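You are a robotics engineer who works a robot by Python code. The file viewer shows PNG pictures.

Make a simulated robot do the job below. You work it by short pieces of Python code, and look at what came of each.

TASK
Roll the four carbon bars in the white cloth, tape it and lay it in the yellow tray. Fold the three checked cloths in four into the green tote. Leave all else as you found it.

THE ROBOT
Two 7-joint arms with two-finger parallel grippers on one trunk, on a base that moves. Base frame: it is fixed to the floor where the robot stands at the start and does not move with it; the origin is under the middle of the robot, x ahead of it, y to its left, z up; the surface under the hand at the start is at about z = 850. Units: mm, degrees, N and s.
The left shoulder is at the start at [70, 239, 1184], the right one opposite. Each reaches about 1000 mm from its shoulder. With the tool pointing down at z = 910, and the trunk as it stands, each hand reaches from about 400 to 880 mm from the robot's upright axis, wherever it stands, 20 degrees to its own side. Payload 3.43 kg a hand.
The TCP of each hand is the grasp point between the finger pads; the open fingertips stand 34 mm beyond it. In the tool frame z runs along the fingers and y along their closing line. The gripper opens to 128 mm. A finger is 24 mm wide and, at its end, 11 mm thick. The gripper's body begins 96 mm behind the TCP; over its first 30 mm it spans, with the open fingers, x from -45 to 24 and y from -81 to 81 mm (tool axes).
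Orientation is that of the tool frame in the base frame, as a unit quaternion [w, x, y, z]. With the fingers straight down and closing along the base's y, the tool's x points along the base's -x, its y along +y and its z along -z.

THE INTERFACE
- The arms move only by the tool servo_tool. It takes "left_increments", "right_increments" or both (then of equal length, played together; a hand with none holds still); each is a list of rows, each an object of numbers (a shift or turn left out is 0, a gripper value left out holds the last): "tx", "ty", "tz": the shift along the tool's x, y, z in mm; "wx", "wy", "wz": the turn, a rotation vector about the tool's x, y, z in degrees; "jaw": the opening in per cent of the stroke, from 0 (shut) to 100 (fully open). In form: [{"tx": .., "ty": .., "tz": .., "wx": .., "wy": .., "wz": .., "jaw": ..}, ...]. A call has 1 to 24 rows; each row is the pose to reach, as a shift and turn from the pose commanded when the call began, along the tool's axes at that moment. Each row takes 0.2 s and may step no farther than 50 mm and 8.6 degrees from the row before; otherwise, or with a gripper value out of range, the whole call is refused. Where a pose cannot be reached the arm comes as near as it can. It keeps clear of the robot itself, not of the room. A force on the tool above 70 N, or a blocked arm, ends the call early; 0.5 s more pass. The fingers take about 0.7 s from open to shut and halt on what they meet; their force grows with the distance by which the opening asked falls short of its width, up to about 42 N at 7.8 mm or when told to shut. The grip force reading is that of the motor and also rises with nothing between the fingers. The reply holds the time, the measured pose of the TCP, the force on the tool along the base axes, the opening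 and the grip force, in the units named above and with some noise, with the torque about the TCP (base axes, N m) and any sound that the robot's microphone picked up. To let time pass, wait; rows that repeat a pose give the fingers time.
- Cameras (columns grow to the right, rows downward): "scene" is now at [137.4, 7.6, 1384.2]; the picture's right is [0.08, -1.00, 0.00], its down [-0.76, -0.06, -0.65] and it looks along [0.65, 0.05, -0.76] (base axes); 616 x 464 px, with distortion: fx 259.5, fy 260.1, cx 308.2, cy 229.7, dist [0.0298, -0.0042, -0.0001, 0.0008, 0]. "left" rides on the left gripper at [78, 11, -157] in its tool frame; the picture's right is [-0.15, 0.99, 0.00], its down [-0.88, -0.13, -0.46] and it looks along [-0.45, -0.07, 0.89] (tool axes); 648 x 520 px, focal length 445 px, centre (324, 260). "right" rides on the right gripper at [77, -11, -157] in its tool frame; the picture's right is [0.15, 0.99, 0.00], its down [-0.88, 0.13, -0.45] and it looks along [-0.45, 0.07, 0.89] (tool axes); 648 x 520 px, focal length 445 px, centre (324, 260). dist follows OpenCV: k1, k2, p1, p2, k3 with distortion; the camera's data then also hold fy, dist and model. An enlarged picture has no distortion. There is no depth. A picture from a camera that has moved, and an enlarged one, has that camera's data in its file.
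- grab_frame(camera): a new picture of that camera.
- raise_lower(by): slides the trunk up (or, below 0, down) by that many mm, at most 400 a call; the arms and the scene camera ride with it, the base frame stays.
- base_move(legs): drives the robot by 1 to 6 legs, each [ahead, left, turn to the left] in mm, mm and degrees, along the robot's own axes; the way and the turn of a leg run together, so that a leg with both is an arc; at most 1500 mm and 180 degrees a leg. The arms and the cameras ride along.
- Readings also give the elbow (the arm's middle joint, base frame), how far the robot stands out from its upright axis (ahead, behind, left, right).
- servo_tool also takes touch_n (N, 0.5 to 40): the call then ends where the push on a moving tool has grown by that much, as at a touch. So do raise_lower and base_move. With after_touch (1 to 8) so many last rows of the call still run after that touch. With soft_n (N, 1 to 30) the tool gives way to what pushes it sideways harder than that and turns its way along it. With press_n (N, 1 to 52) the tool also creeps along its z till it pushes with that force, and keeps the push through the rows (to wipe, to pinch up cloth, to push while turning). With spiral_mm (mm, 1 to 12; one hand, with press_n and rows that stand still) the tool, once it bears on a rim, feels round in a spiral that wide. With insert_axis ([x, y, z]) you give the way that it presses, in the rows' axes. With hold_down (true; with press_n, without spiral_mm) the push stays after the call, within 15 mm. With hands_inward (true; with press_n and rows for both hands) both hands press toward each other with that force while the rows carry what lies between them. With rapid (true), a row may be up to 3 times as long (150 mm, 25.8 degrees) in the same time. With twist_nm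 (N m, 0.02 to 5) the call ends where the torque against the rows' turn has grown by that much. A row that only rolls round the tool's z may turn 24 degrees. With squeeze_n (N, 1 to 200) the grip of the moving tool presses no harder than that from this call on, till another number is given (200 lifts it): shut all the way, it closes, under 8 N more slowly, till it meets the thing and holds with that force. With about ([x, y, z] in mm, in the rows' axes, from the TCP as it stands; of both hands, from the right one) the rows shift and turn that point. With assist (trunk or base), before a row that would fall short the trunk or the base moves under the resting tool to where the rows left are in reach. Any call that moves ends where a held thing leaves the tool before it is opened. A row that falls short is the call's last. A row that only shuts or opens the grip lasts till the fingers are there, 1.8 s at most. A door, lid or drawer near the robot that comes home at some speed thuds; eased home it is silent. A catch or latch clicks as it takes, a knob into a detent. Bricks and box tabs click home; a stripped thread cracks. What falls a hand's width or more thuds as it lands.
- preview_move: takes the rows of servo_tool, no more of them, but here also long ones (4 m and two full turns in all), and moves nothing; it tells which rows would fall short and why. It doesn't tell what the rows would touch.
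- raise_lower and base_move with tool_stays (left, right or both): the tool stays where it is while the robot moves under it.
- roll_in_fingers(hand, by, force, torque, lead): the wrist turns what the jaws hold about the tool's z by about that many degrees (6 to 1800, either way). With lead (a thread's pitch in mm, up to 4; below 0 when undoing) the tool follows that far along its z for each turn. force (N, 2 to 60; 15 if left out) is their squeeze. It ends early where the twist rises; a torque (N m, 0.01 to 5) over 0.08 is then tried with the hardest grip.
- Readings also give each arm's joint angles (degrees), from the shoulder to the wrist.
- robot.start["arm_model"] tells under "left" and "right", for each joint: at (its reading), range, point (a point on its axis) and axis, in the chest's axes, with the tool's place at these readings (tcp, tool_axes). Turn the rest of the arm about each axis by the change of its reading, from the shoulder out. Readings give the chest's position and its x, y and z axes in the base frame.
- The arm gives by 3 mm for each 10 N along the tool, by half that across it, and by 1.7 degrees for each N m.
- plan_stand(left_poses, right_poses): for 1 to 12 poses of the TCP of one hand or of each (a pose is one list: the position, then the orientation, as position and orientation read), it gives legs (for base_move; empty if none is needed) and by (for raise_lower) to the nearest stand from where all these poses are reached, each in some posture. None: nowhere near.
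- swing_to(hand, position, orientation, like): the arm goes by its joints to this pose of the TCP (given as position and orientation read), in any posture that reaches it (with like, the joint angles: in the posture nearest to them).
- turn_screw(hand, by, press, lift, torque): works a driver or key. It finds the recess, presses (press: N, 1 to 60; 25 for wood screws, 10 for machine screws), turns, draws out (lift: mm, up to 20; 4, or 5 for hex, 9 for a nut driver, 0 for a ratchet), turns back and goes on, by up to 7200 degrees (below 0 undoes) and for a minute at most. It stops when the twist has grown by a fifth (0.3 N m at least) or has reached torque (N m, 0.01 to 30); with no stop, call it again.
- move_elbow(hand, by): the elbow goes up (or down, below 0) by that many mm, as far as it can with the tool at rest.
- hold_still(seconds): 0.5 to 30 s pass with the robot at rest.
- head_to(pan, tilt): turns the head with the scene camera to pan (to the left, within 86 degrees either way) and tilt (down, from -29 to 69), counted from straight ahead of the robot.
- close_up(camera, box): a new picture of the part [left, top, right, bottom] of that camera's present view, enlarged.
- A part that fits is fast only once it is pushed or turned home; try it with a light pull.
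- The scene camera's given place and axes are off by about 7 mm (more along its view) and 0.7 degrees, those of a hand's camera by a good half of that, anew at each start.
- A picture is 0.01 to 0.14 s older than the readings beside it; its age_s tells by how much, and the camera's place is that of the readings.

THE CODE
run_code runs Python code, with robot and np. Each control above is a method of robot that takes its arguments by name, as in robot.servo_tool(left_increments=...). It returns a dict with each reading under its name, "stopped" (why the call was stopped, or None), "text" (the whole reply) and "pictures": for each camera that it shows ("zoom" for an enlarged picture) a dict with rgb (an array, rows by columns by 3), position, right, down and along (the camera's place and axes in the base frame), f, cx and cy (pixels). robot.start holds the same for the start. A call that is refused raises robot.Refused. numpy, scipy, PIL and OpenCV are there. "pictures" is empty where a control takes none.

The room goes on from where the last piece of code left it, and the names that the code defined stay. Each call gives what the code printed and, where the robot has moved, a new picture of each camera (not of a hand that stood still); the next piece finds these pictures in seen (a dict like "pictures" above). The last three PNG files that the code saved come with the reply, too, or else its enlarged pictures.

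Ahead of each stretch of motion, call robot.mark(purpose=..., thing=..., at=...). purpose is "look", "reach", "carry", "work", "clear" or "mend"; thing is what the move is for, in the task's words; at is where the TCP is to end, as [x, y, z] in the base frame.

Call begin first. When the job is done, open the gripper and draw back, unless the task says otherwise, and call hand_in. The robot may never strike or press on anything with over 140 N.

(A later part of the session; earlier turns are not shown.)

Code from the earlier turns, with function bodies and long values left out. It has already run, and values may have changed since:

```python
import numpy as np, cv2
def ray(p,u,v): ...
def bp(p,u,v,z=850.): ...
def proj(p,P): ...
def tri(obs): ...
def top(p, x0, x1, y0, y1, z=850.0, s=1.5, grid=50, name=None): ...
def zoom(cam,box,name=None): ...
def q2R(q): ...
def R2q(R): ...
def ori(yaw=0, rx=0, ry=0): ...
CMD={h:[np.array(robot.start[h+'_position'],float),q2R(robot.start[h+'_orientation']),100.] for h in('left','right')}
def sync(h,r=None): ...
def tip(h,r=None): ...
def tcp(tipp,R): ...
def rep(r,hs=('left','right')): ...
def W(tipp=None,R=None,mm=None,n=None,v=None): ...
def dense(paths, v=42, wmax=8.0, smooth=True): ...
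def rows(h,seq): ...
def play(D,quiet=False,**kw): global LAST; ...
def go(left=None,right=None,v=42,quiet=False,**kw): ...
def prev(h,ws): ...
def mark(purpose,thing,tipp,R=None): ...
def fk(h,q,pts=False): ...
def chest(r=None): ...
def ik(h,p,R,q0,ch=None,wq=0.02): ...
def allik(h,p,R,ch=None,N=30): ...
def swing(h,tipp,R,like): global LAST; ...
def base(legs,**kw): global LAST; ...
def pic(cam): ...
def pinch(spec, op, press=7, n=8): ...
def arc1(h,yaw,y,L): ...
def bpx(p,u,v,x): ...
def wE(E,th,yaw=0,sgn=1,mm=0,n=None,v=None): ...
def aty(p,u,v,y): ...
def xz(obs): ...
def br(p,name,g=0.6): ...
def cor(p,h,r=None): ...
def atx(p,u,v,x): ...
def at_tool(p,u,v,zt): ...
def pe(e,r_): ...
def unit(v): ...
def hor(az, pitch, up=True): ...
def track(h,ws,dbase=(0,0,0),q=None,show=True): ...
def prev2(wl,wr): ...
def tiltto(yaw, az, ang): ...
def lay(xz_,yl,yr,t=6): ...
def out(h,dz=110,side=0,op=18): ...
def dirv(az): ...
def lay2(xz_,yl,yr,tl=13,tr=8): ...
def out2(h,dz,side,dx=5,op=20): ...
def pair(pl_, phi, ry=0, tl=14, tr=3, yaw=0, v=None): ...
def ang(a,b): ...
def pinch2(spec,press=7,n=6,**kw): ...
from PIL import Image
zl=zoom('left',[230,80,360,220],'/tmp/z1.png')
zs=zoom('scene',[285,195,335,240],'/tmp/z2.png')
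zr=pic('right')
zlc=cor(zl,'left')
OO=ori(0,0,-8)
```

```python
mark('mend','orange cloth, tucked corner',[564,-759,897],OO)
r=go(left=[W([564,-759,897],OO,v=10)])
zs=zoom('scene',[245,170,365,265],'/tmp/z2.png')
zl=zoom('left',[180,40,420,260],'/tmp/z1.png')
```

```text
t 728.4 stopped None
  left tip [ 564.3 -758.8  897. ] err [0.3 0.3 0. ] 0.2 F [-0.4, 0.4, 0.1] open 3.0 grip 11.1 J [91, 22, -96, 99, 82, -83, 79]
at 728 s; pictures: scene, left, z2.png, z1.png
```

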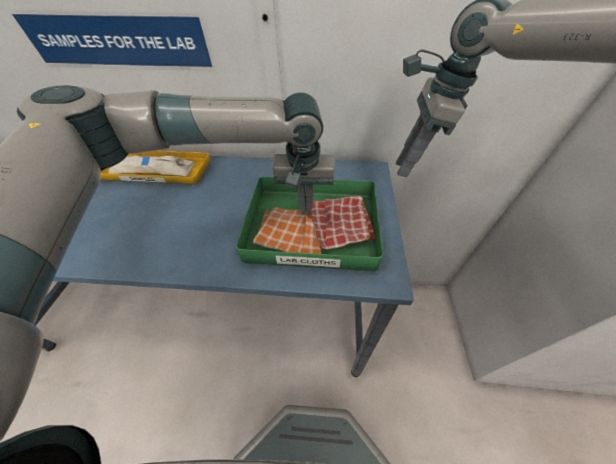

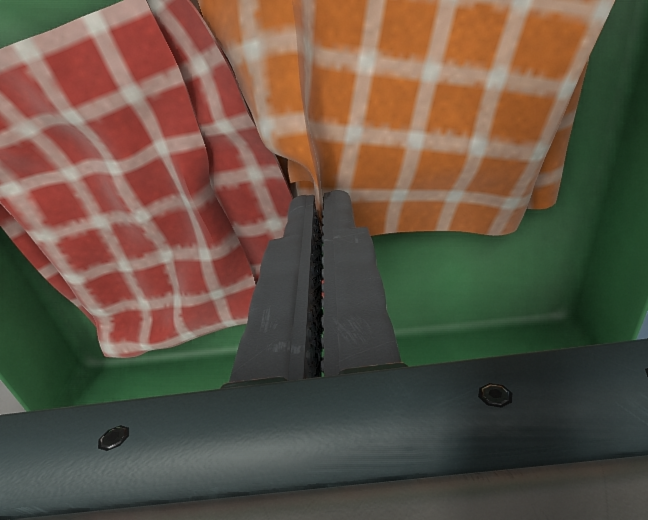

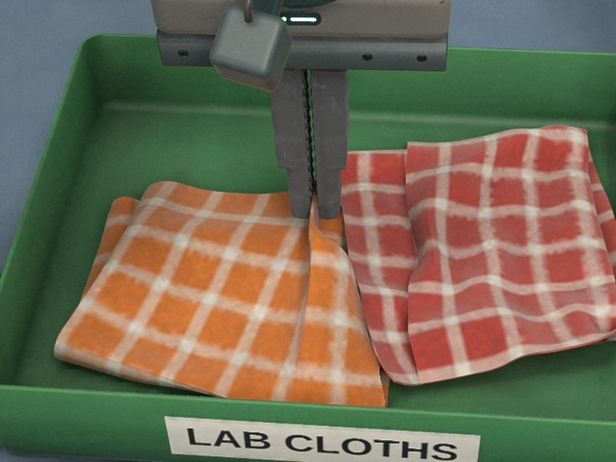

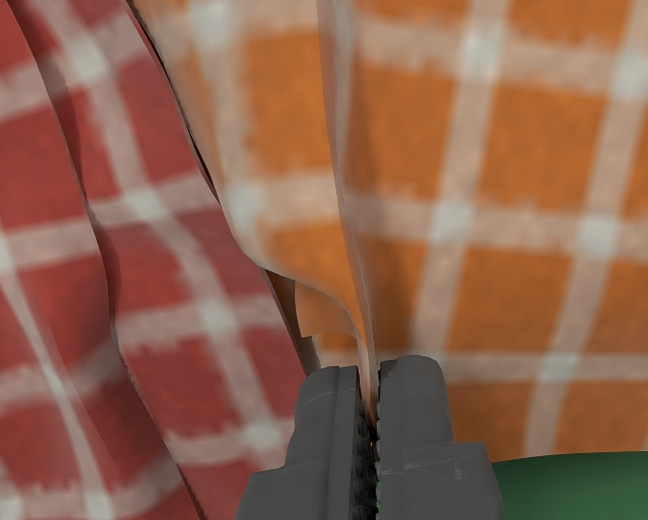

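```python
RT=ori(0,-30,-8)
wl=[W([565,-764,894],RT,n=4),W([568,-760,882],RT,n=2),W([572,-748,871],RT,n=3)]
if prev2(wl,[None]*3):
    mark('mend','orange cloth, tucked corner',[572,-748,871],RT)
    r=go(left=wl)
zs=zoom('scene',[245,170,365,265],'/tmp/z2.png')
zl=zoom('left',[180,40,420,260],'/tmp/z1.png')
```

```text
every row is in reach
t 730.6 stopped None
  left tip [ 572.1 -747.4  871.1] err [0.2 0.7 0.1] 0.2 F [-0.8, 1.5, 1.7] open 3.0 grip 11.0 J [78, 38, -86, 103, 86, -58, 63]
at 731 s; pictures: scene, left, z2.png, z1.png
```

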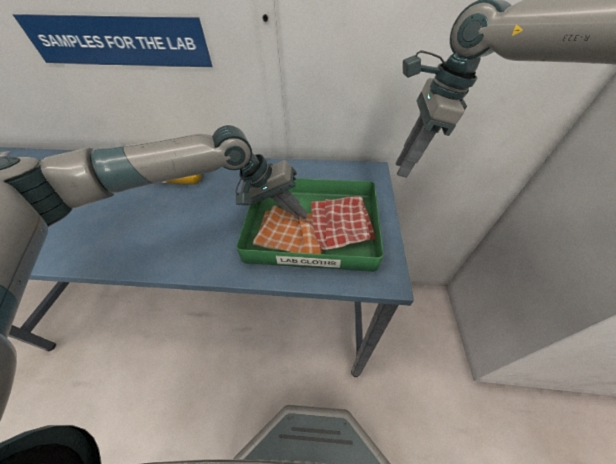

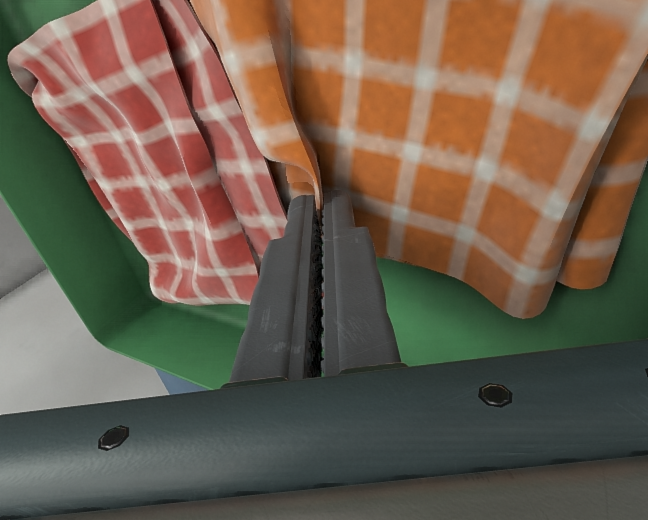

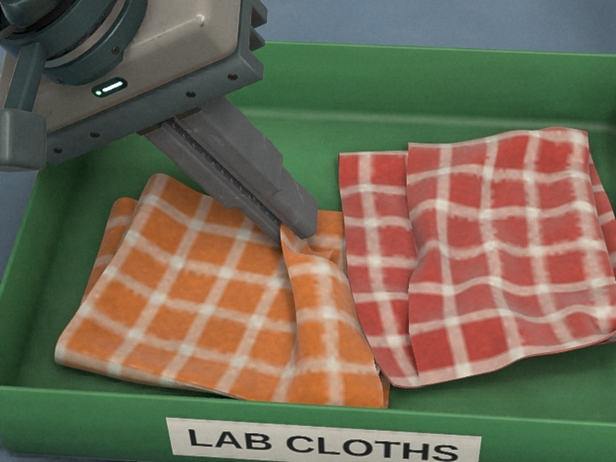

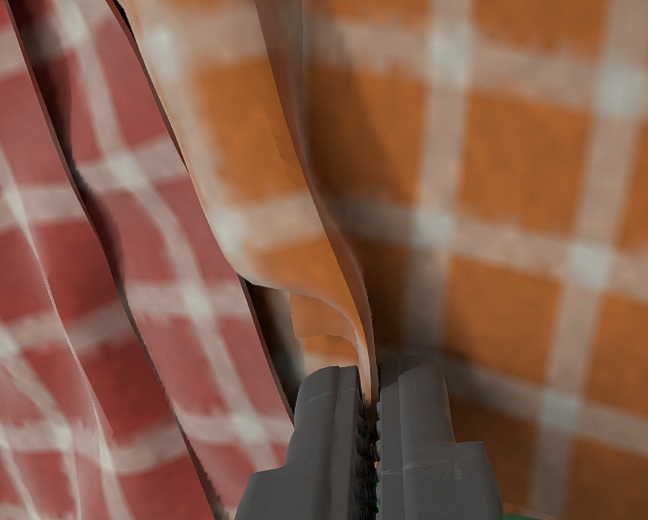

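```python
zs=zoom('scene',[283,200,327,240],'/tmp/z2.png')
zl=zoom('left',[255,120,365,230],'/tmp/z1.png')
```

```text
at 731 s; pictures: z2.png, z1.png
```

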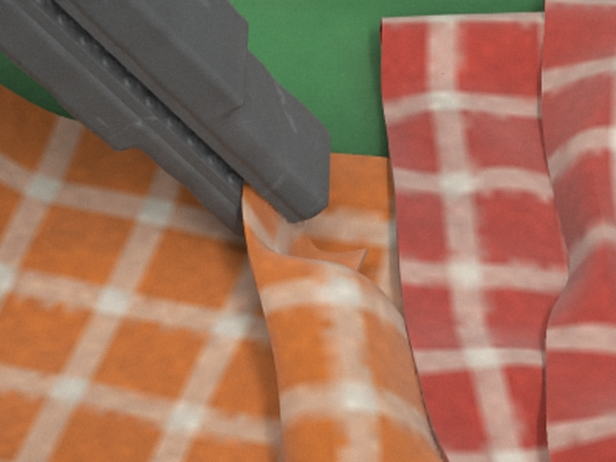

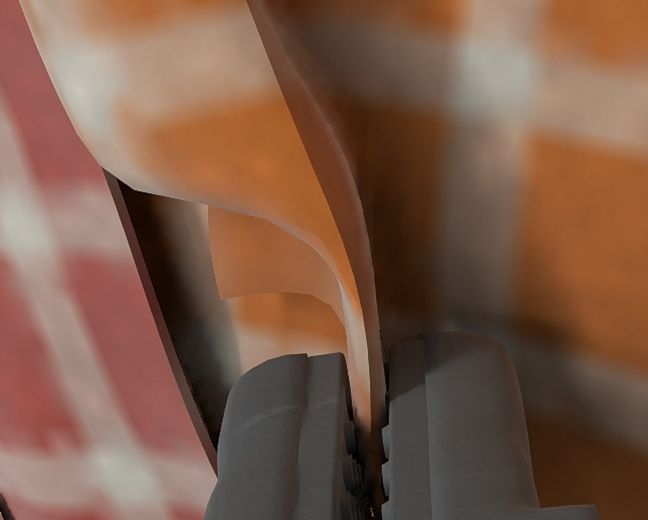

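```python
zz=RT.apply([0,0,1])
p0=np.array([572,-748,871.])
mark('clear','orange cloth',p0-zz*70,RT)
r=go(left=[W(p0+[0,1,1],RT,24,n=4),W(p0-zz*25+[0,2,0],RT,28,v=12),W(p0-zz*70,RT,30,v=25)])
zs=zoom('scene',[245,170,365,265],'/tmp/z2.png')
zl=zoom('left',[180,40,420,260],'/tmp/z1.png')
```

```text
t 733.7 stopped None
  left tip [ 562.2 -711.7  931. ] err [-0.6  1.5 -0. ] 0.2 F [-1.1, 2.2, 0.7] open 30.7 grip 0.0 J [82, 44, -83, 107, 91, -63, 62]
at 734 s; pictures: scene, left, z2.png, z1.png
```

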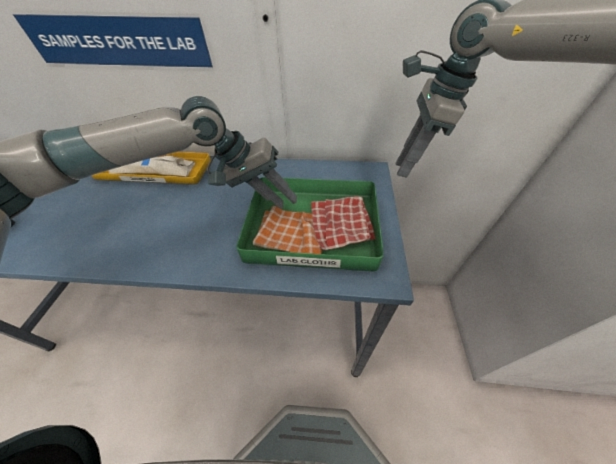

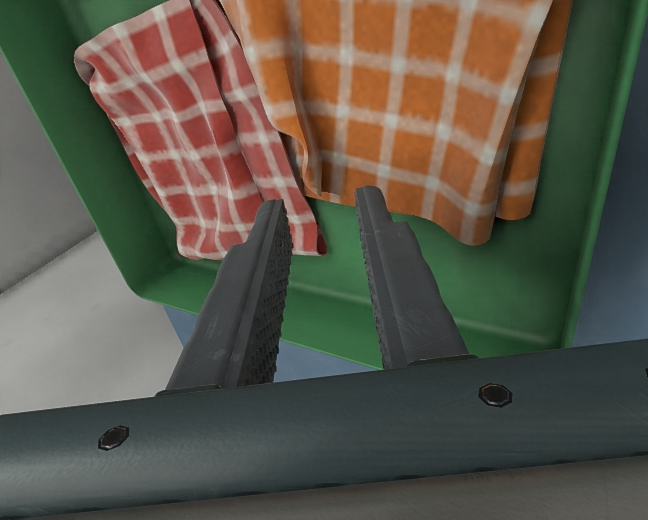

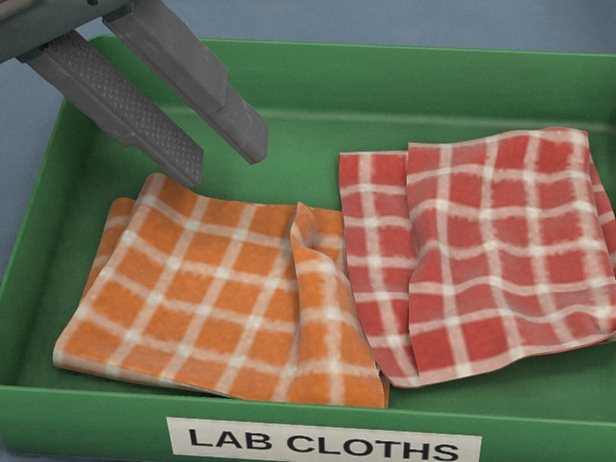

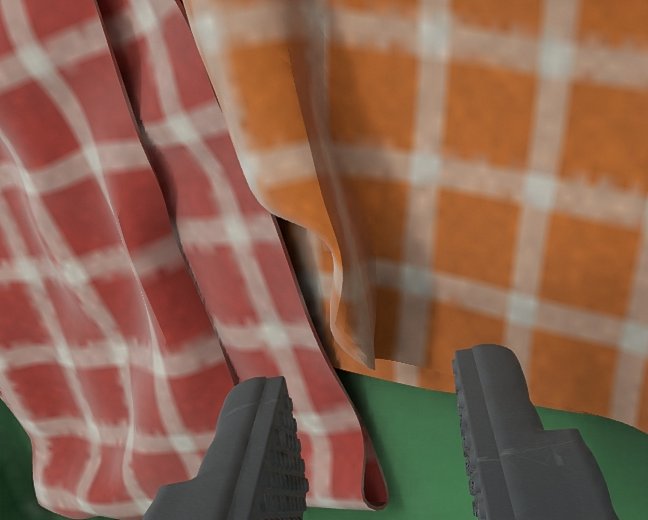

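```python
zs=zoom('scene',[283,200,333,255],'/tmp/z2.png')
zl=zoom('left',[240,60,380,215],'/tmp/z1.png')
```

```text
at 734 s; pictures: z2.png, z1.png
```

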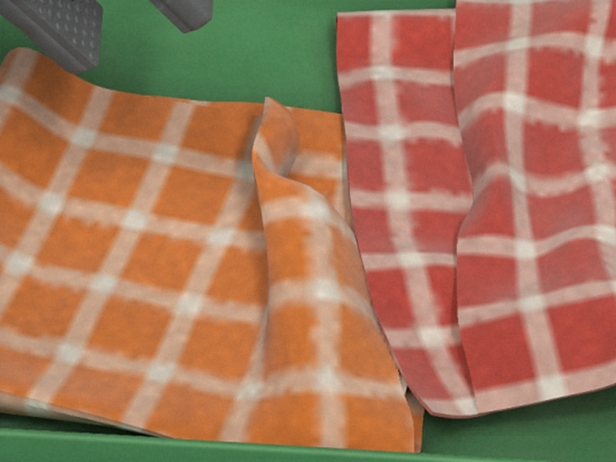

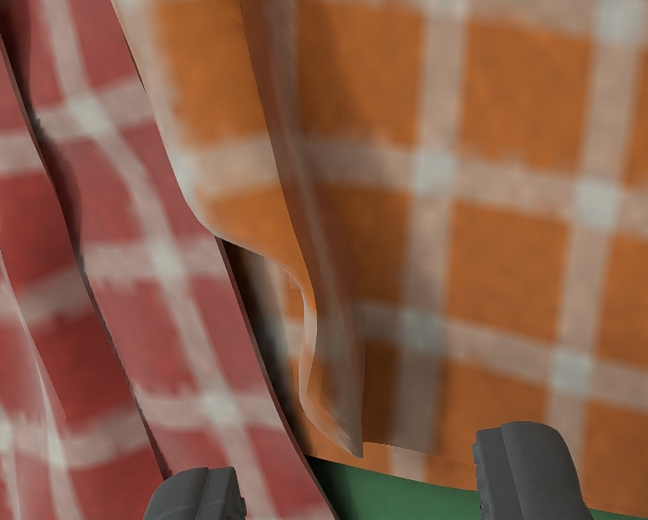

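```python
zlc=cor(zl,'left')
for n,a,b in [('tip',(360,457),(268,98)),('crest',(316,300),(253,155)),('crest2',(270,140),(265,215)),('flat',(572,370),(85,135)),('flat2',(422,330),(165,150)),('flat3',(433,170),(135,217)),('flat4',(595,200),(50,202)),('red',(218,410),(388,132)),('red2',(165,260),(398,200)),('flap',(180,172),(317,207))]:
    print(n,tri([(zlc,*a),(zs,*b)]))
print(tri([(zlc,422,330),(zs,240,165)]),tri([(zlc,572,370),(zs,165,150)]),tri([(zlc,433,170),(zs,218,237)]))
```

```text
tip (array([ 581.8, -746.1,  875.2]), [1.9, 1.9])
crest (array([ 549.2, -744. ,  881.8]), [1.5, 1.5])
crest2 (array([ 524.9, -749.1,  879. ]), [0.2, 0.2])
flat (array([ 551.1, -692.5,  890.6]), [5.6, 5.6])
flat2 (array([ 547., -718.,  889.]), [4.9, 4.9])
flat3 (array([ 522.6, -712.3,  885.6]), [6.3, 6.3])
flat4 (array([ 525.9, -686.1,  887.8]), [7.1, 7.1])
red (array([ 581.4, -786.3,  862.2]), [2.0, 2.0])
red2 (array([ 551.3, -790.8,  861.1]), [1.4, 1.4])
flap (array([ 528. , -765.6,  881.7]), [1.0, 1.0])
(array([ 564.2, -738. ,  860.2]), [1.4, 1.4]) (array([ 572.7, -711.8,  856.2]), [1.2, 1.2]) (array([ 537.2, -733.3,  854.8]), [1.7, 1.7])
at 734 s; pictures: none, as the robot has not moved
```

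```python
mark('mend','orange cloth, standing corner',[568,-749,872],RT)
r=go(left=[W([565,-737,894],RT,28,v=25),W([568,-749,872.5],RT,28,v=12),W(None,None,0,n=4),W(n=2)])
zs=zoom('scene',[270,190,340,255],'/tmp/z2.png')
zl=zoom('left',[240,90,380,235],'/tmp/z1.png')
```

```text
t 737.1 stopped None
  left tip [ 568.4 -748.9  872.5] err [ 0.3  0.2 -0. ] 0.3 F [-1.1, 2.1, 0.8] open 2.6 grip 13.6 J [78, 39, -86, 104, 85, -58, 64]
at 737 s; pictures: scene, left, z2.png, z1.png
```

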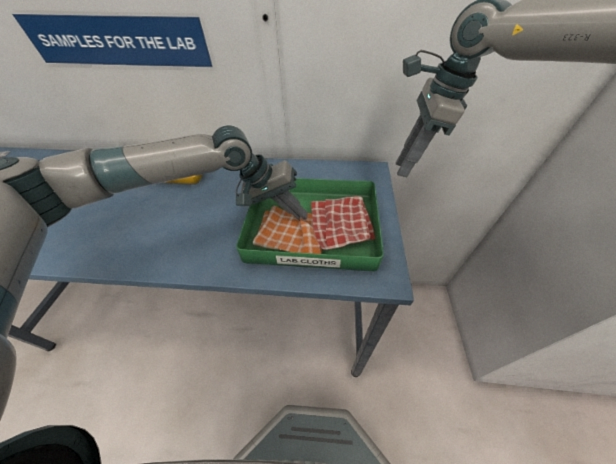

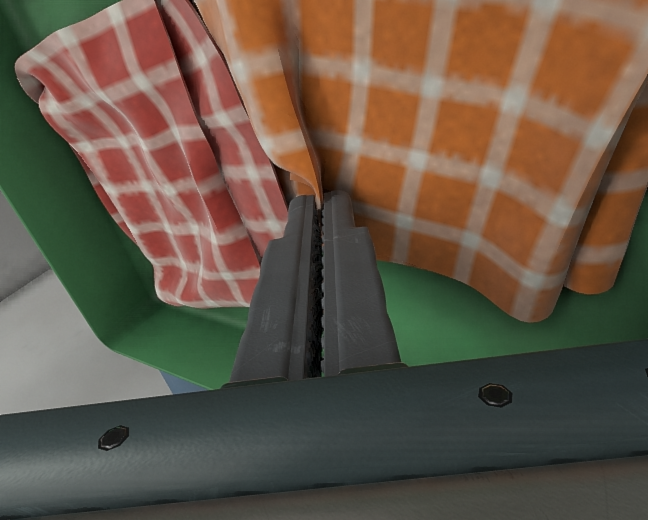

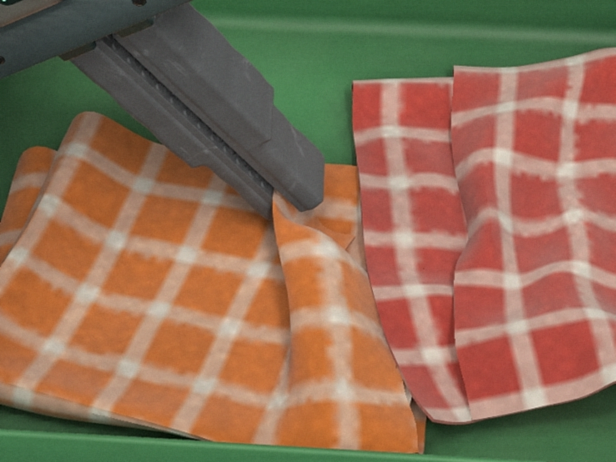

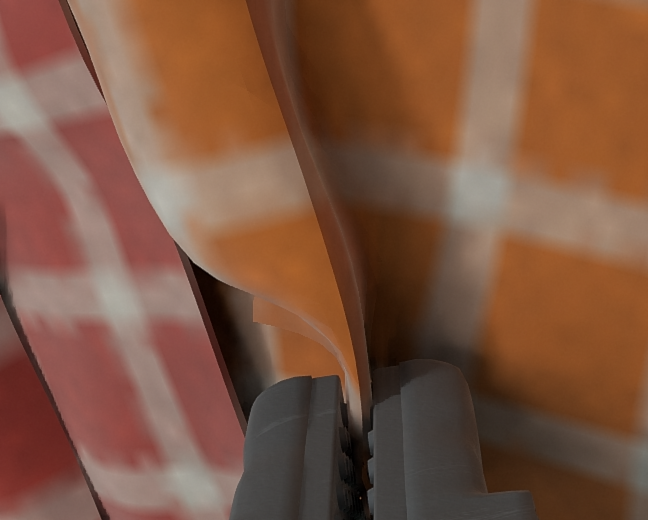

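```python
RT2=ori(0,-42,-8);zz=RT2.apply([0,0,1]);p0=np.array([572,-767,873.])
wl=[W([569,-755,884],RT2,n=3),W([571,-769,883],RT2,n=2),W(p0,RT2,n=2)]
if prev2(wl,[None]*3):
    mark('mend','orange cloth, standing corner',p0,RT2)
    r=go(left=wl)
    mark('clear','orange cloth',p0-zz*70,RT2)
    r=go(left=[W(p0+[0,-2,1],RT2,20,n=4),W(p0-zz*25+[0,0,4],RT2,24,v=12),W(p0-zz*70+[0,0,10],RT2,30,v=25)])
zs=zoom('scene',[245,170,365,265],'/tmp/z2.png')
zl=zoom('left',[180,40,420,260],'/tmp/z1.png')
```

```text
every row is in reach
t 739.2 stopped None
  left tip [ 572.1 -766.3  872.7] err [-0.1  0.7 -0.3] 0.2 F [-1.1, 2.4, 1.4] open 2.6 grip 13.9 J [71, 41, -81, 102, 91, -49, 55]
t 747.3 stopped None
  left tip [ 563.2 -720.1  933.9] err [ 0.1  0.2 -0.6] 0.2 F [-1.3, 2.4, 0.9] open 30.3 grip 0.1 J [75, 47, -78, 106, 98, -54, 53]
at 747 s; pictures: scene, left, z2.png, z1.png
```

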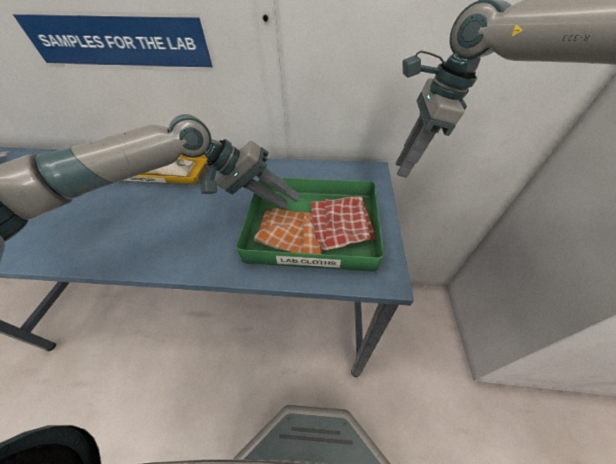

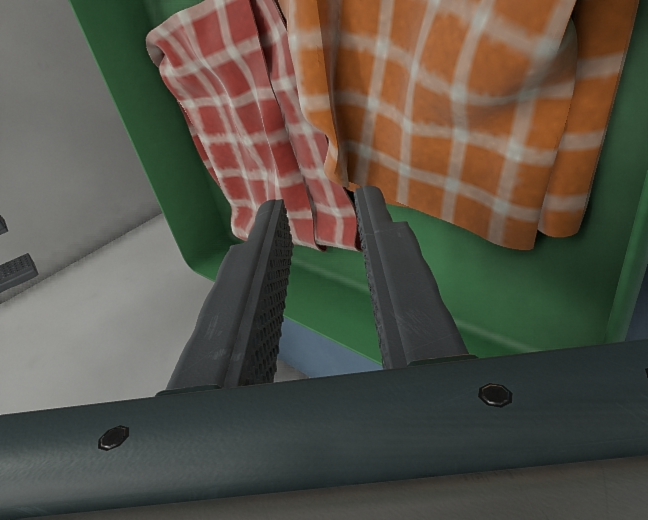

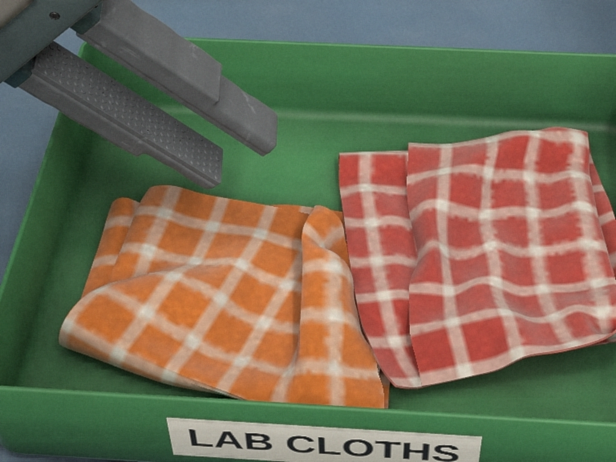

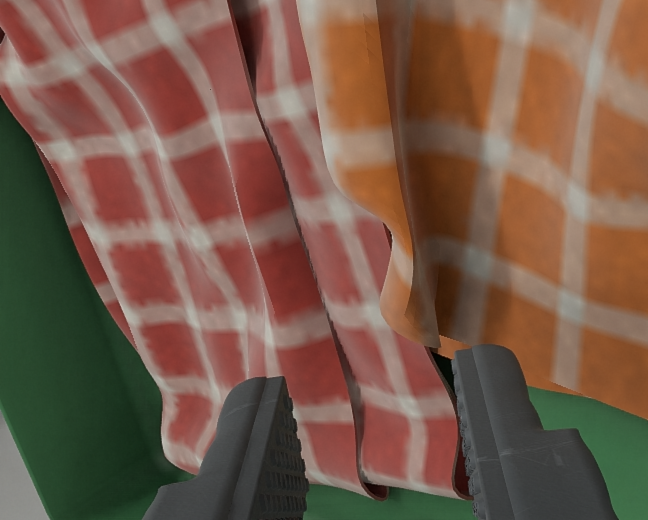

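```python
RL=ori(0,0,-12)
mark('reach','grey cloth',[680,330,1040],RL)
r=go(left=[W([572,-670,1000],ori(0,-25,-10),38),W([615,-378,1045],RL,40)])
r=base([[65,708,0.5]])
r=robot.head_to(pan=28,tilt=42);LAST=r
print(tip('left'),tip('right'))
```

```text
t 750.1 stopped None
  left tip [ 615.1 -376.4 1043.7] err [ 0.1  1.8 -1.3] 0.4 F [-1.0, -0.1, -0.1] open 38.5 grip 0.0 J [99, 58, -85, 91, 88, -92, 34]
[4.1, -83.2, 0.1] None
[ 674.80391282  351.48951884 1044.25042387] [ 668.16925325 -254.31602675 1010.44642533]
at 756 s; pictures: scene, right, left
```

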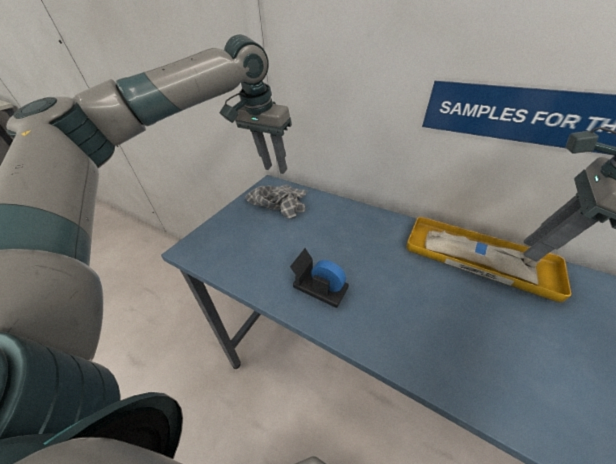

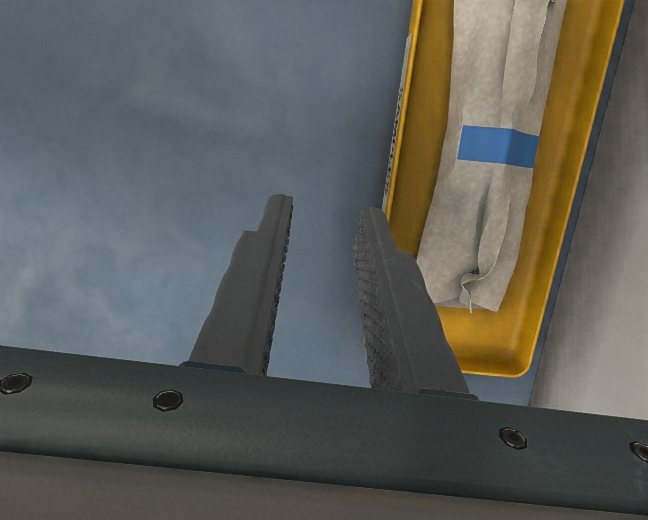

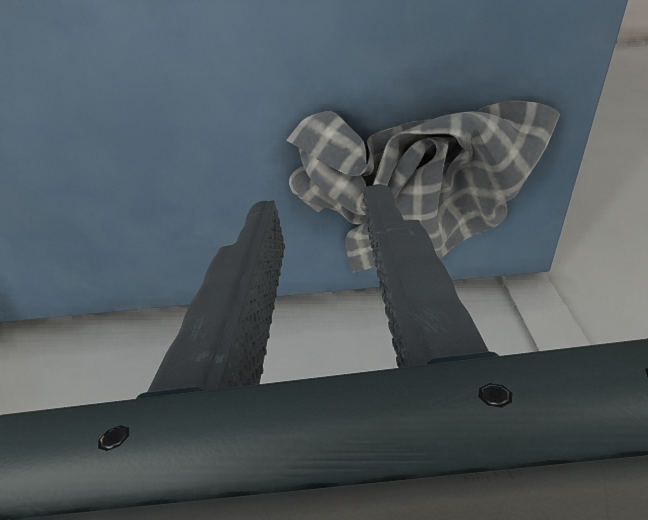

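```python
zl=zoom('left',[275,75,575,290],'/tmp/z1.png')
zs=zoom('scene',[235,170,320,230],'/tmp/z2.png')
zlc=cor(zl,'left')
top(zlc,650,890,290,600,z=855,s=3,name='/tmp/z3.png');
```

```text
at 756 s; pictures: z1.png, z2.png, z3.png
```

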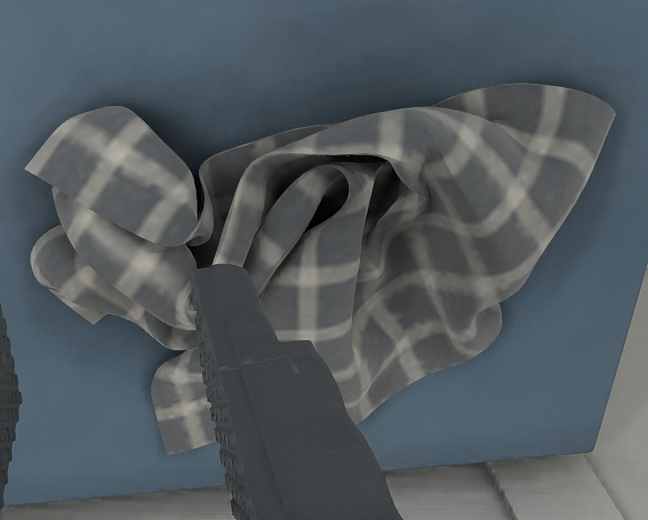

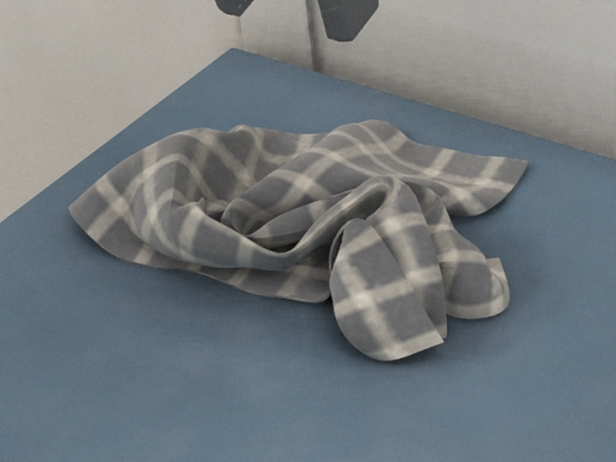

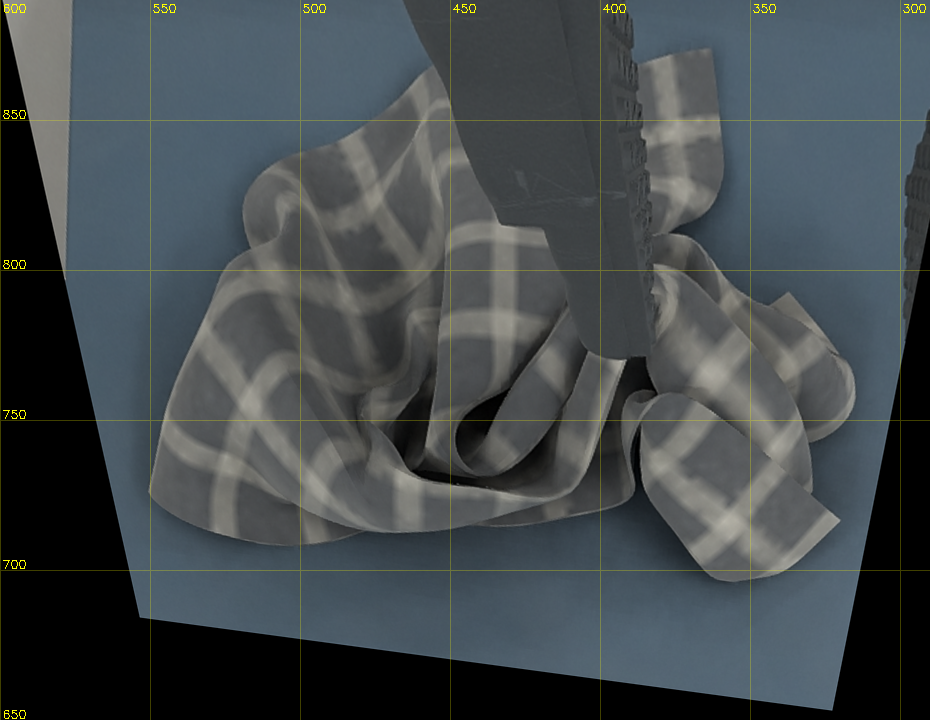

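```python
zl=zoom('left',[440,85,575,200],'/tmp/z1.png')
zs=zoom('scene',[240,180,285,215],'/tmp/z2.png')
zlc=cor(zl,'left')
top(zlc,690,810,450,570,z=852,s=6,grid=10,name='/tmp/z3.png');print(zl['position'],zs['position'])
```

```text
[ 558.7  361.3 1215. ] [ 138.   -35.4 1404.3]
at 756 s; pictures: z1.png, z2.png, z3.png
```

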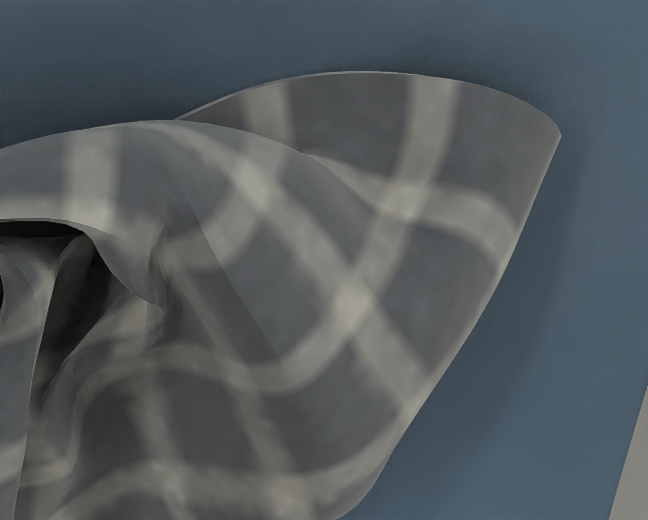

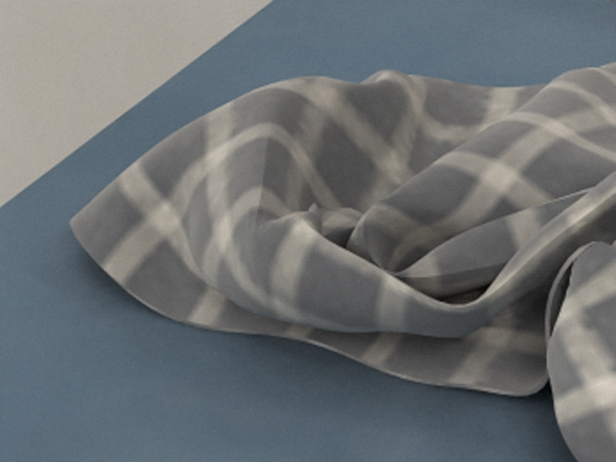

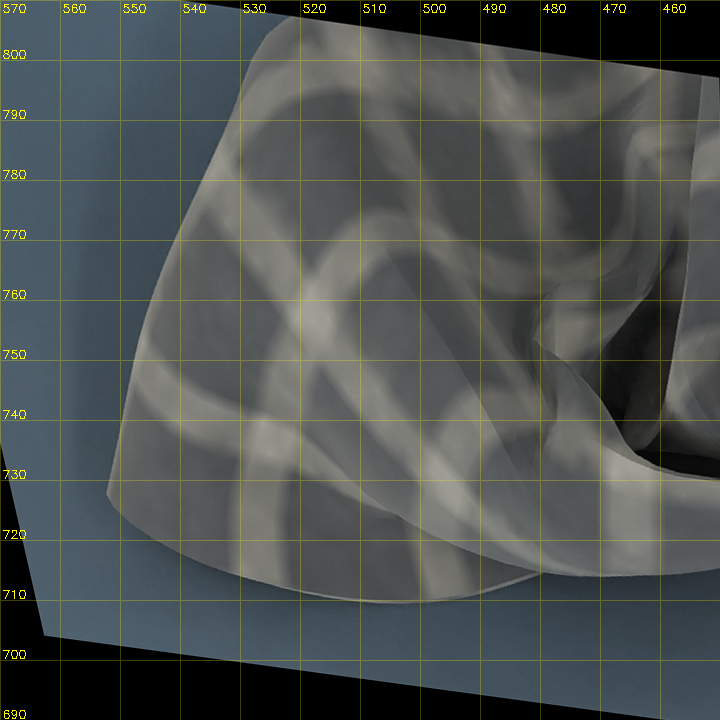

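```python
for n,a,b in [('corner',(560,133),(70,222)),('x1',(410,200),(165,218)),('x2',(352,300),(218,150)),('e1a',(437,78),(112,275)),('e1b',(265,84),(200,322)),('e2a',(510,255),(130,170)),('e2b',(415,405),(215,110)),('roll',(258,187),(232,225))]:
    print(n,tri([(zlc,*a),(zs,*b)]))
zl2=cor(zoom('left',[275,75,575,290]),'left');zs2=zoom('scene',[235,170,320,230])
for n,a,b in [('A',(25,169),(444,341)),('C',(168,455),(528,162)),('B',(95,323),(500,258)),('Ax',(113,163),(362,300)),('tablecorner',(594,451),(233,47))]:
    print(n,tri([(zl2,*a),(zs2,*b)]))
```

```text
corner (array([734.2, 558.8, 837.8]), [0.8, 0.8])
x1 (array([740.5, 528.5, 845.2]), [0.7, 0.7])
x2 (array([746.5, 509.8, 870.4]), [0.2, 0.2])
e1a (array([720.4, 533.4, 836.7]), [0.9, 0.9])
e1b (array([718.9, 502.4, 832.3]), [0.7, 0.7])
e2a (array([753.7, 550. , 846.7]), [0.0, 0.0])
e2b (array([774.8, 530.9, 861.2]), [1.9, 1.9])
roll (array([725.1, 491.2, 864.7]), [1.1, 1.1])
A (array([716.8, 320.7, 853.4]), [1.0, 1.0])
C (array([882.6, 364.8, 842.1]), [2.5, 2.5])
B (array([800.8, 337.7, 840.3]), [1.0, 1.0])
Ax (array([709.7, 357.4, 870.2]), [3.3, 3.3])
tablecorner (array([940.2, 599.9, 815.5]), [1.0, 1.0])
at 756 s; pictures: 893_zoom.png, 894_zoom.png
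```

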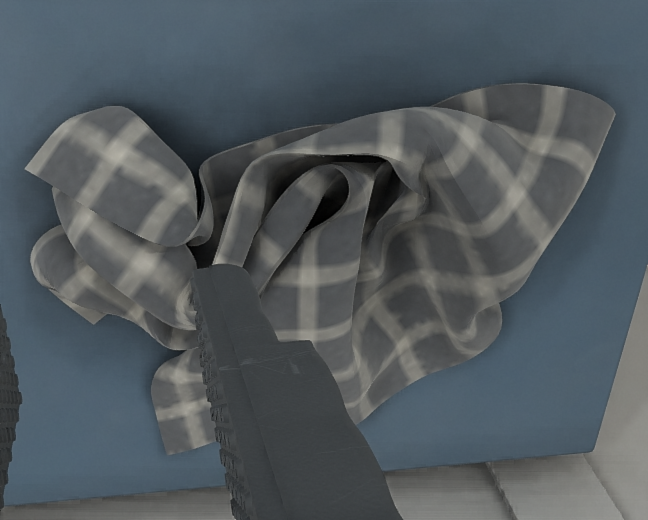

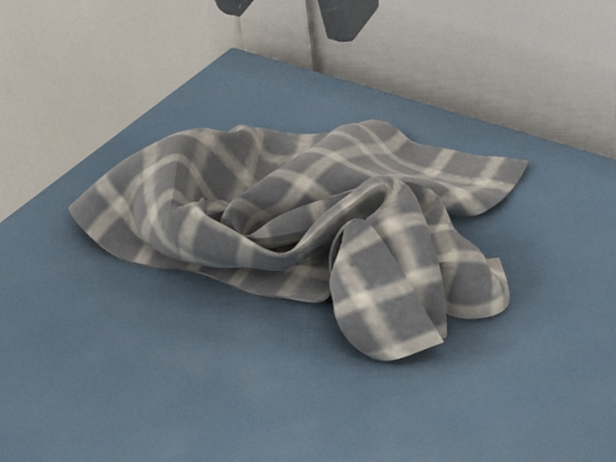

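```python
for n,u,v,z in [('corner',560,133,857),('e',500,92,856),('e1a',437,78,855),('e',350,71,853),('e1b',265,84,852),('e',190,115,853),('x1',410,200,864),('e2a',510,255,866),('roll',250,135,875),('roll',320,160,872),('roll',190,122,878),('roll',380,205,867)]:
    print(n,np.round(bp(zlc,u,v,z),1))
print([l for l in LAST['text'].split('\n') if 'joint' in l or 'elbow' in l])
RG=tiltto(-200,-20,12)
for R_ in [RG,tiltto(-20,-20,12)]:
  print(prev2([W([690,440,1000],ori(-100,0,-12) if R_ is RG else R_),W([705,530,900],R_),W([716,526,853],R_)],[None]*3))
print(robot.start['arm_model']['left'])
```

```text
corner [725.  549.4 857. ]
e [716.  537.3 856. ]
e1a [712.2 525.8 855. ]
e [709.6 510.6 853. ]
e1b [710.3 495.8 852. ]
e [713.8 482.2 853. ]
x1 [731.  520.6 864. ]
e2a [743.6 540.2 866. ]
roll [709.6 485.7 875. ]
roll [717.3 499.8 872. ]
roll [704.6 474.1 878. ]
roll [729.7 513.9 867. ]
['left_joint angles: [99.2, 57.8, -85.3, 91.2, 88.4, -92.1, 34.1]', 'left_elbow: [322.0, 507.0, 1237.0]', 'right_joint angles: [111.2, 35.8, -111.5, 88.7, -64.3, 73.1, -39.0]', 'right_elbow: [420.0, -543.0, 1314.0]']
every row is in reach
True
every row is in reach
True
{'at': [-22.65, 123.0, 25.87, 120.6, 116.17, -74.62, 40.98], 'range': [[-66.0, 170.0], [-23.0, 147.0], [-147.0, 147.0], [2.0, 144.0], [-164.0, 164.0], [-115.0, 115.0], [-172.0, 172.0]], 'point': [[65.9, 162.2, 0.7], [65.9, 238.3, 0.8], [92.6, 346.1, 65.6], [186.7, 589.7, 216.6], [287.3, 541.3, 202.5], [454.5, 396.8, 142.6], [454.8, 396.9, 87.6]], 'axis': [[0.0, -1.0, -0.0009], [0.9242, 0.0004, -0.3819], [-0.208, -0.8382, -0.5041], [0.1151, 0.4909, -0.8636], [-0.7301, 0.6313, 0.2615], [-0.6552, -0.7554, -0.006], [-0.0067, -0.0021, 1.0]], 'slides': [False, False, False, False, False, False, False], 'tcp': [456.1, 397.3, -93.3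], 'tool_axes': [[-1.0, -0.0006, -0.0067], [-0.0006, 1.0, 0.002], [0.0067, 0.0021, -1.0]]}
at 756 s; pictures: scene
```

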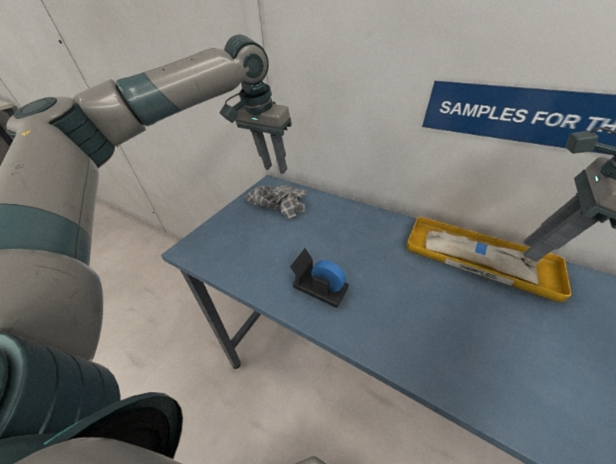

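```python
aa=np.array([np.cos(np.radians(-107)),np.sin(np.radians(-107)),0]);bb=np.array([-aa[1],aa[0],0])
D0=np.array([725,549.4,0]);RG=ori(-197)
c=D0+aa*28+bb*3
print(c,RG.apply([1,0,0]),bb)
wl=[W([672,450,985],ori(-100,0,-6),40),W(c-bb*24+[0,0,885],RG,39)]
if prev2(wl+[W(c+[0,0,852],RG)],[None]*3):
    mark('reach','grey cloth corner',c+[0,0,853],RG)
    r=go(left=wl)
zl=zoom('left',[180,60,470,290],'/tmp/z1.png')
zs=zoom('scene',[225,165,295,220],'/tmp/z2.png')
```

```text
[719.68250654 521.74635172   0.        ] [ 0.95630476 -0.2923717   0.        ] [ 0.95630476 -0.2923717   0.        ]
every row is in reach
t 762.2 stopped None
  left tip [689.5 511.7 908.9] err [ -8.  -16.7  23.9] 22.8 F [-0.2, 0.1, 0.9] open 38.5 grip 0.1 J [90, 56, -92, 58, 92, -86, -172]
at 762 s; pictures: scene, left, z1.png, z2.png
```

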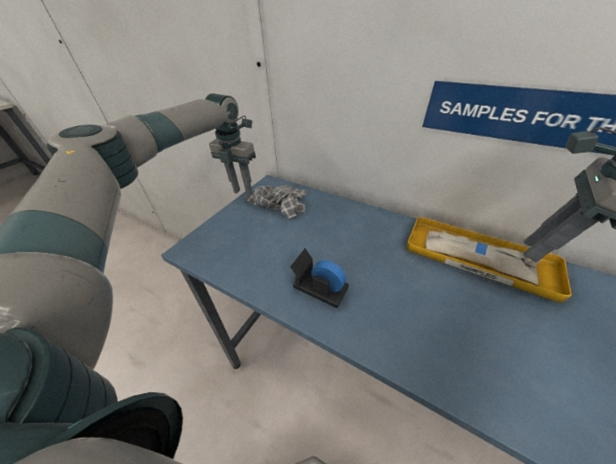

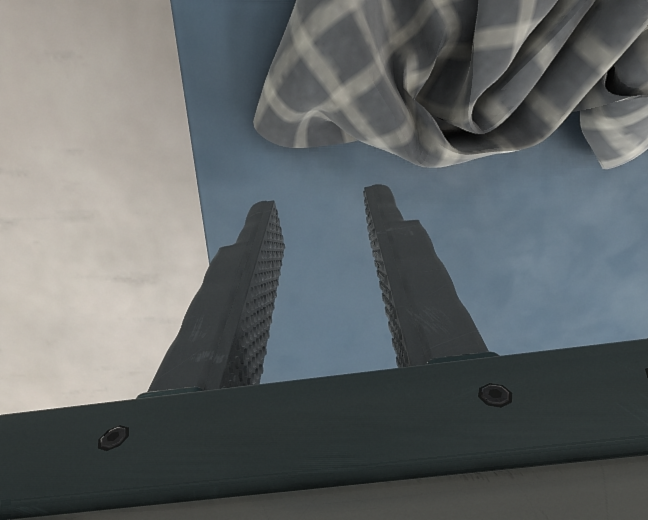

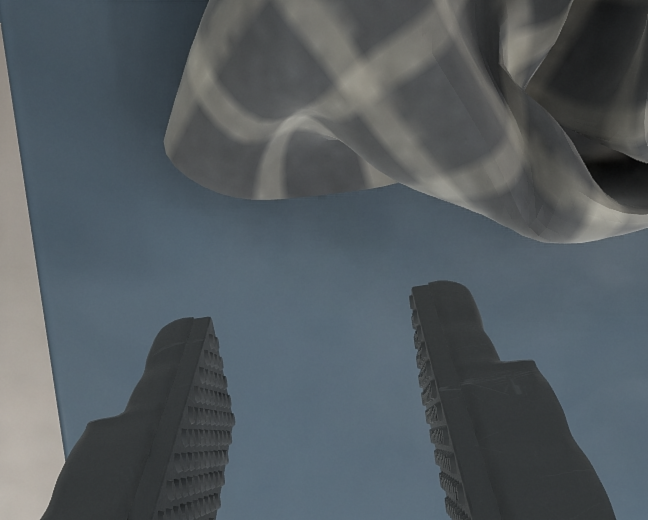

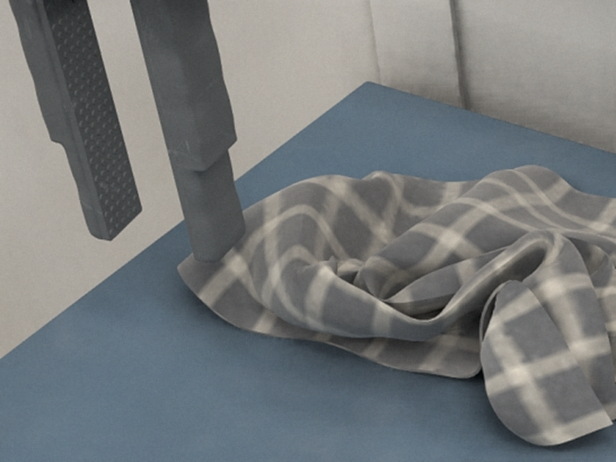

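```python
sync('left')
mark('reach','grey cloth corner',c+[0,0,853],RG)
r=base([[0,210,0]],tool_stays='left')
print([l for l in LAST['text'].split('\n') if 'joint' in l or 'elbow' in l],tip('left'))
```

```text
[0.3, 131.2, -0.0] None
['left_joint angles: [90.5, 48.5, -92.4, 82.0, 90.3, -86.2, -141.0]', 'left_elbow: [380.0, 669.0, 1194.0]', 'right_joint angles: [111.1, 35.8, -111.3, 88.8, -64.4, 73.2, -38.9]', 'right_elbow: [416.0, -335.0, 1314.0]'] [690.7372186  507.56300411 908.91311871]
at 767 s; pictures: scene, right, left
```

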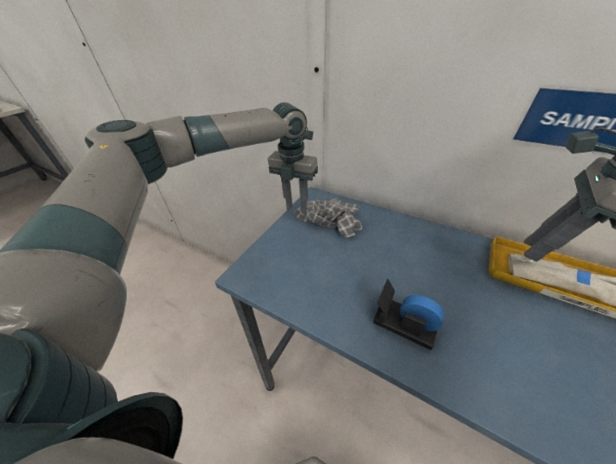

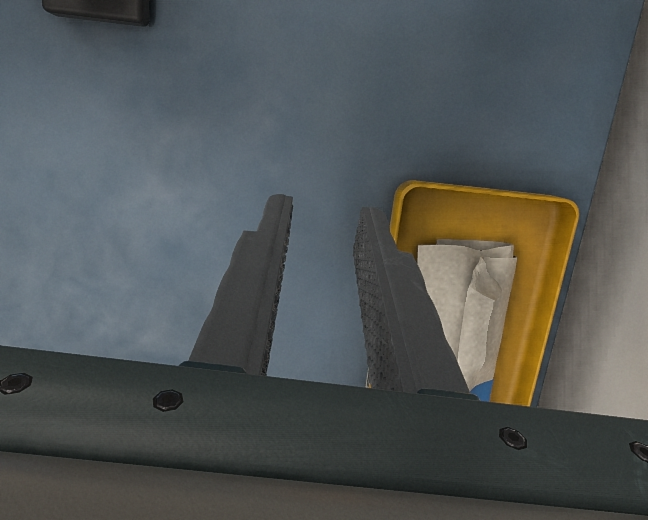

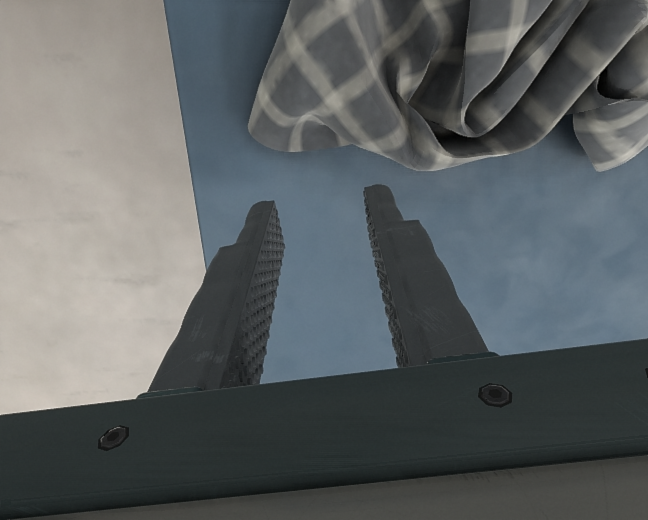

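```python
zl3=cor(zoom('left',[220,40,440,200],'/tmp/z1.png'),'left')
top(zl3,690,790,460,570,z=855,s=6,grid=10,name='/tmp/z3.png');print(zl3['position'])
```

```text
[ 761.6054605   504.36942392 1101.85683639]
at 767 s; pictures: z1.png, z3.png
```

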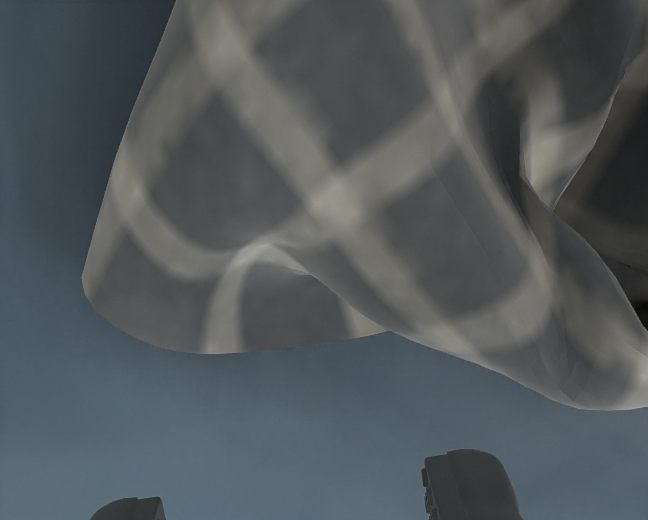

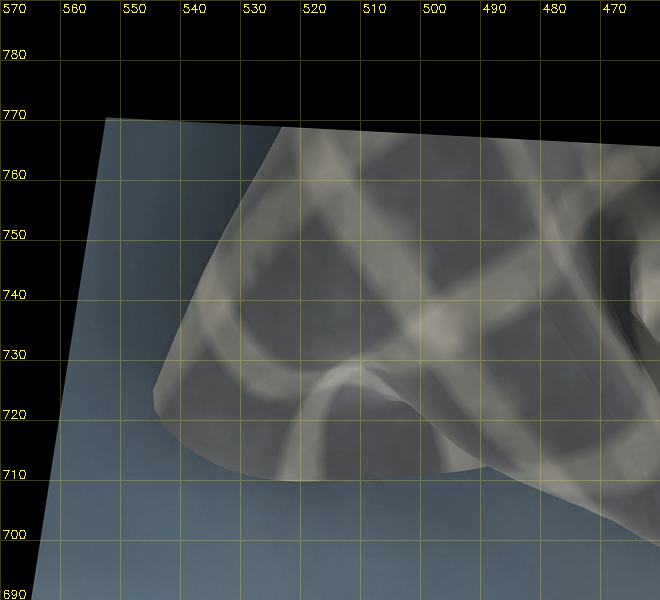

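```python
for n,a,b in [('corner',(560,133),(82,280)),('x1',(410,200),(258,255)),('x2',(352,300),(335,205)),('e1a',(437,78),(222,353)),('e1b',(265,84),(365,336)),('e2a',(510,255),(122,180)),('roll',(258,187),(455,340))]:
    print(n,tri([(zlc,*a),(zl3,*b)]))
```

```text
corner (array([724.2, 545.4, 860.6]), [2.2, 2.2])
x1 (array([728. , 513.9, 873.2]), [2.9, 2.9])
x2 (array([737.5, 500.3, 889.1]), [2.0, 2.0])
e1a (array([710.3, 521.2, 861.6]), [1.8, 1.8])
e1b (array([710.4, 494.2, 853.3]), [1.3, 1.3])
e2a (array([741.4, 535. , 872.2]), [2.2, 2.2])
roll (array([715.2, 481.9, 886.9]), [2.3, 2.3])
at 767 s; pictures: none, as the robot has not moved
```

```python
aa=np.array([np.cos(np.radians(-106)),np.sin(np.radians(-106)),0]);bb=np.array([-aa[1],aa[0],0])
D0=np.array([724,545.5,0]);RG=ori(-196)
c=D0+aa*27+bb*2
CMD['left'][2]=39/1.28
mark('reach','grey cloth corner',c+[0,0,853],RG)
r=go(left=[W(c-bb*16+[0,0,874],RG,39,n=4),W(c-bb*1+[0,0,869],RG,n=2),W(c+[0,0,854],RG,n=3)])
zl=zoom('left',[180,60,470,290],'/tmp/z1.png')
zs=zoom('scene',[280,185,350,240],'/tmp/z2.png')
```

```text
t 769.5 stopped None
  left tip [718.3 518.1 854.5] err [-0.2 -1.   0.5] 0.2 F [-0.4, 0.3, 1.6] open 38.5 grip 0.0 J [85, 44, -92, 72, 88, -84, -168]
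at 770 s; pictures: scene, left, z1.png, z2.png
```

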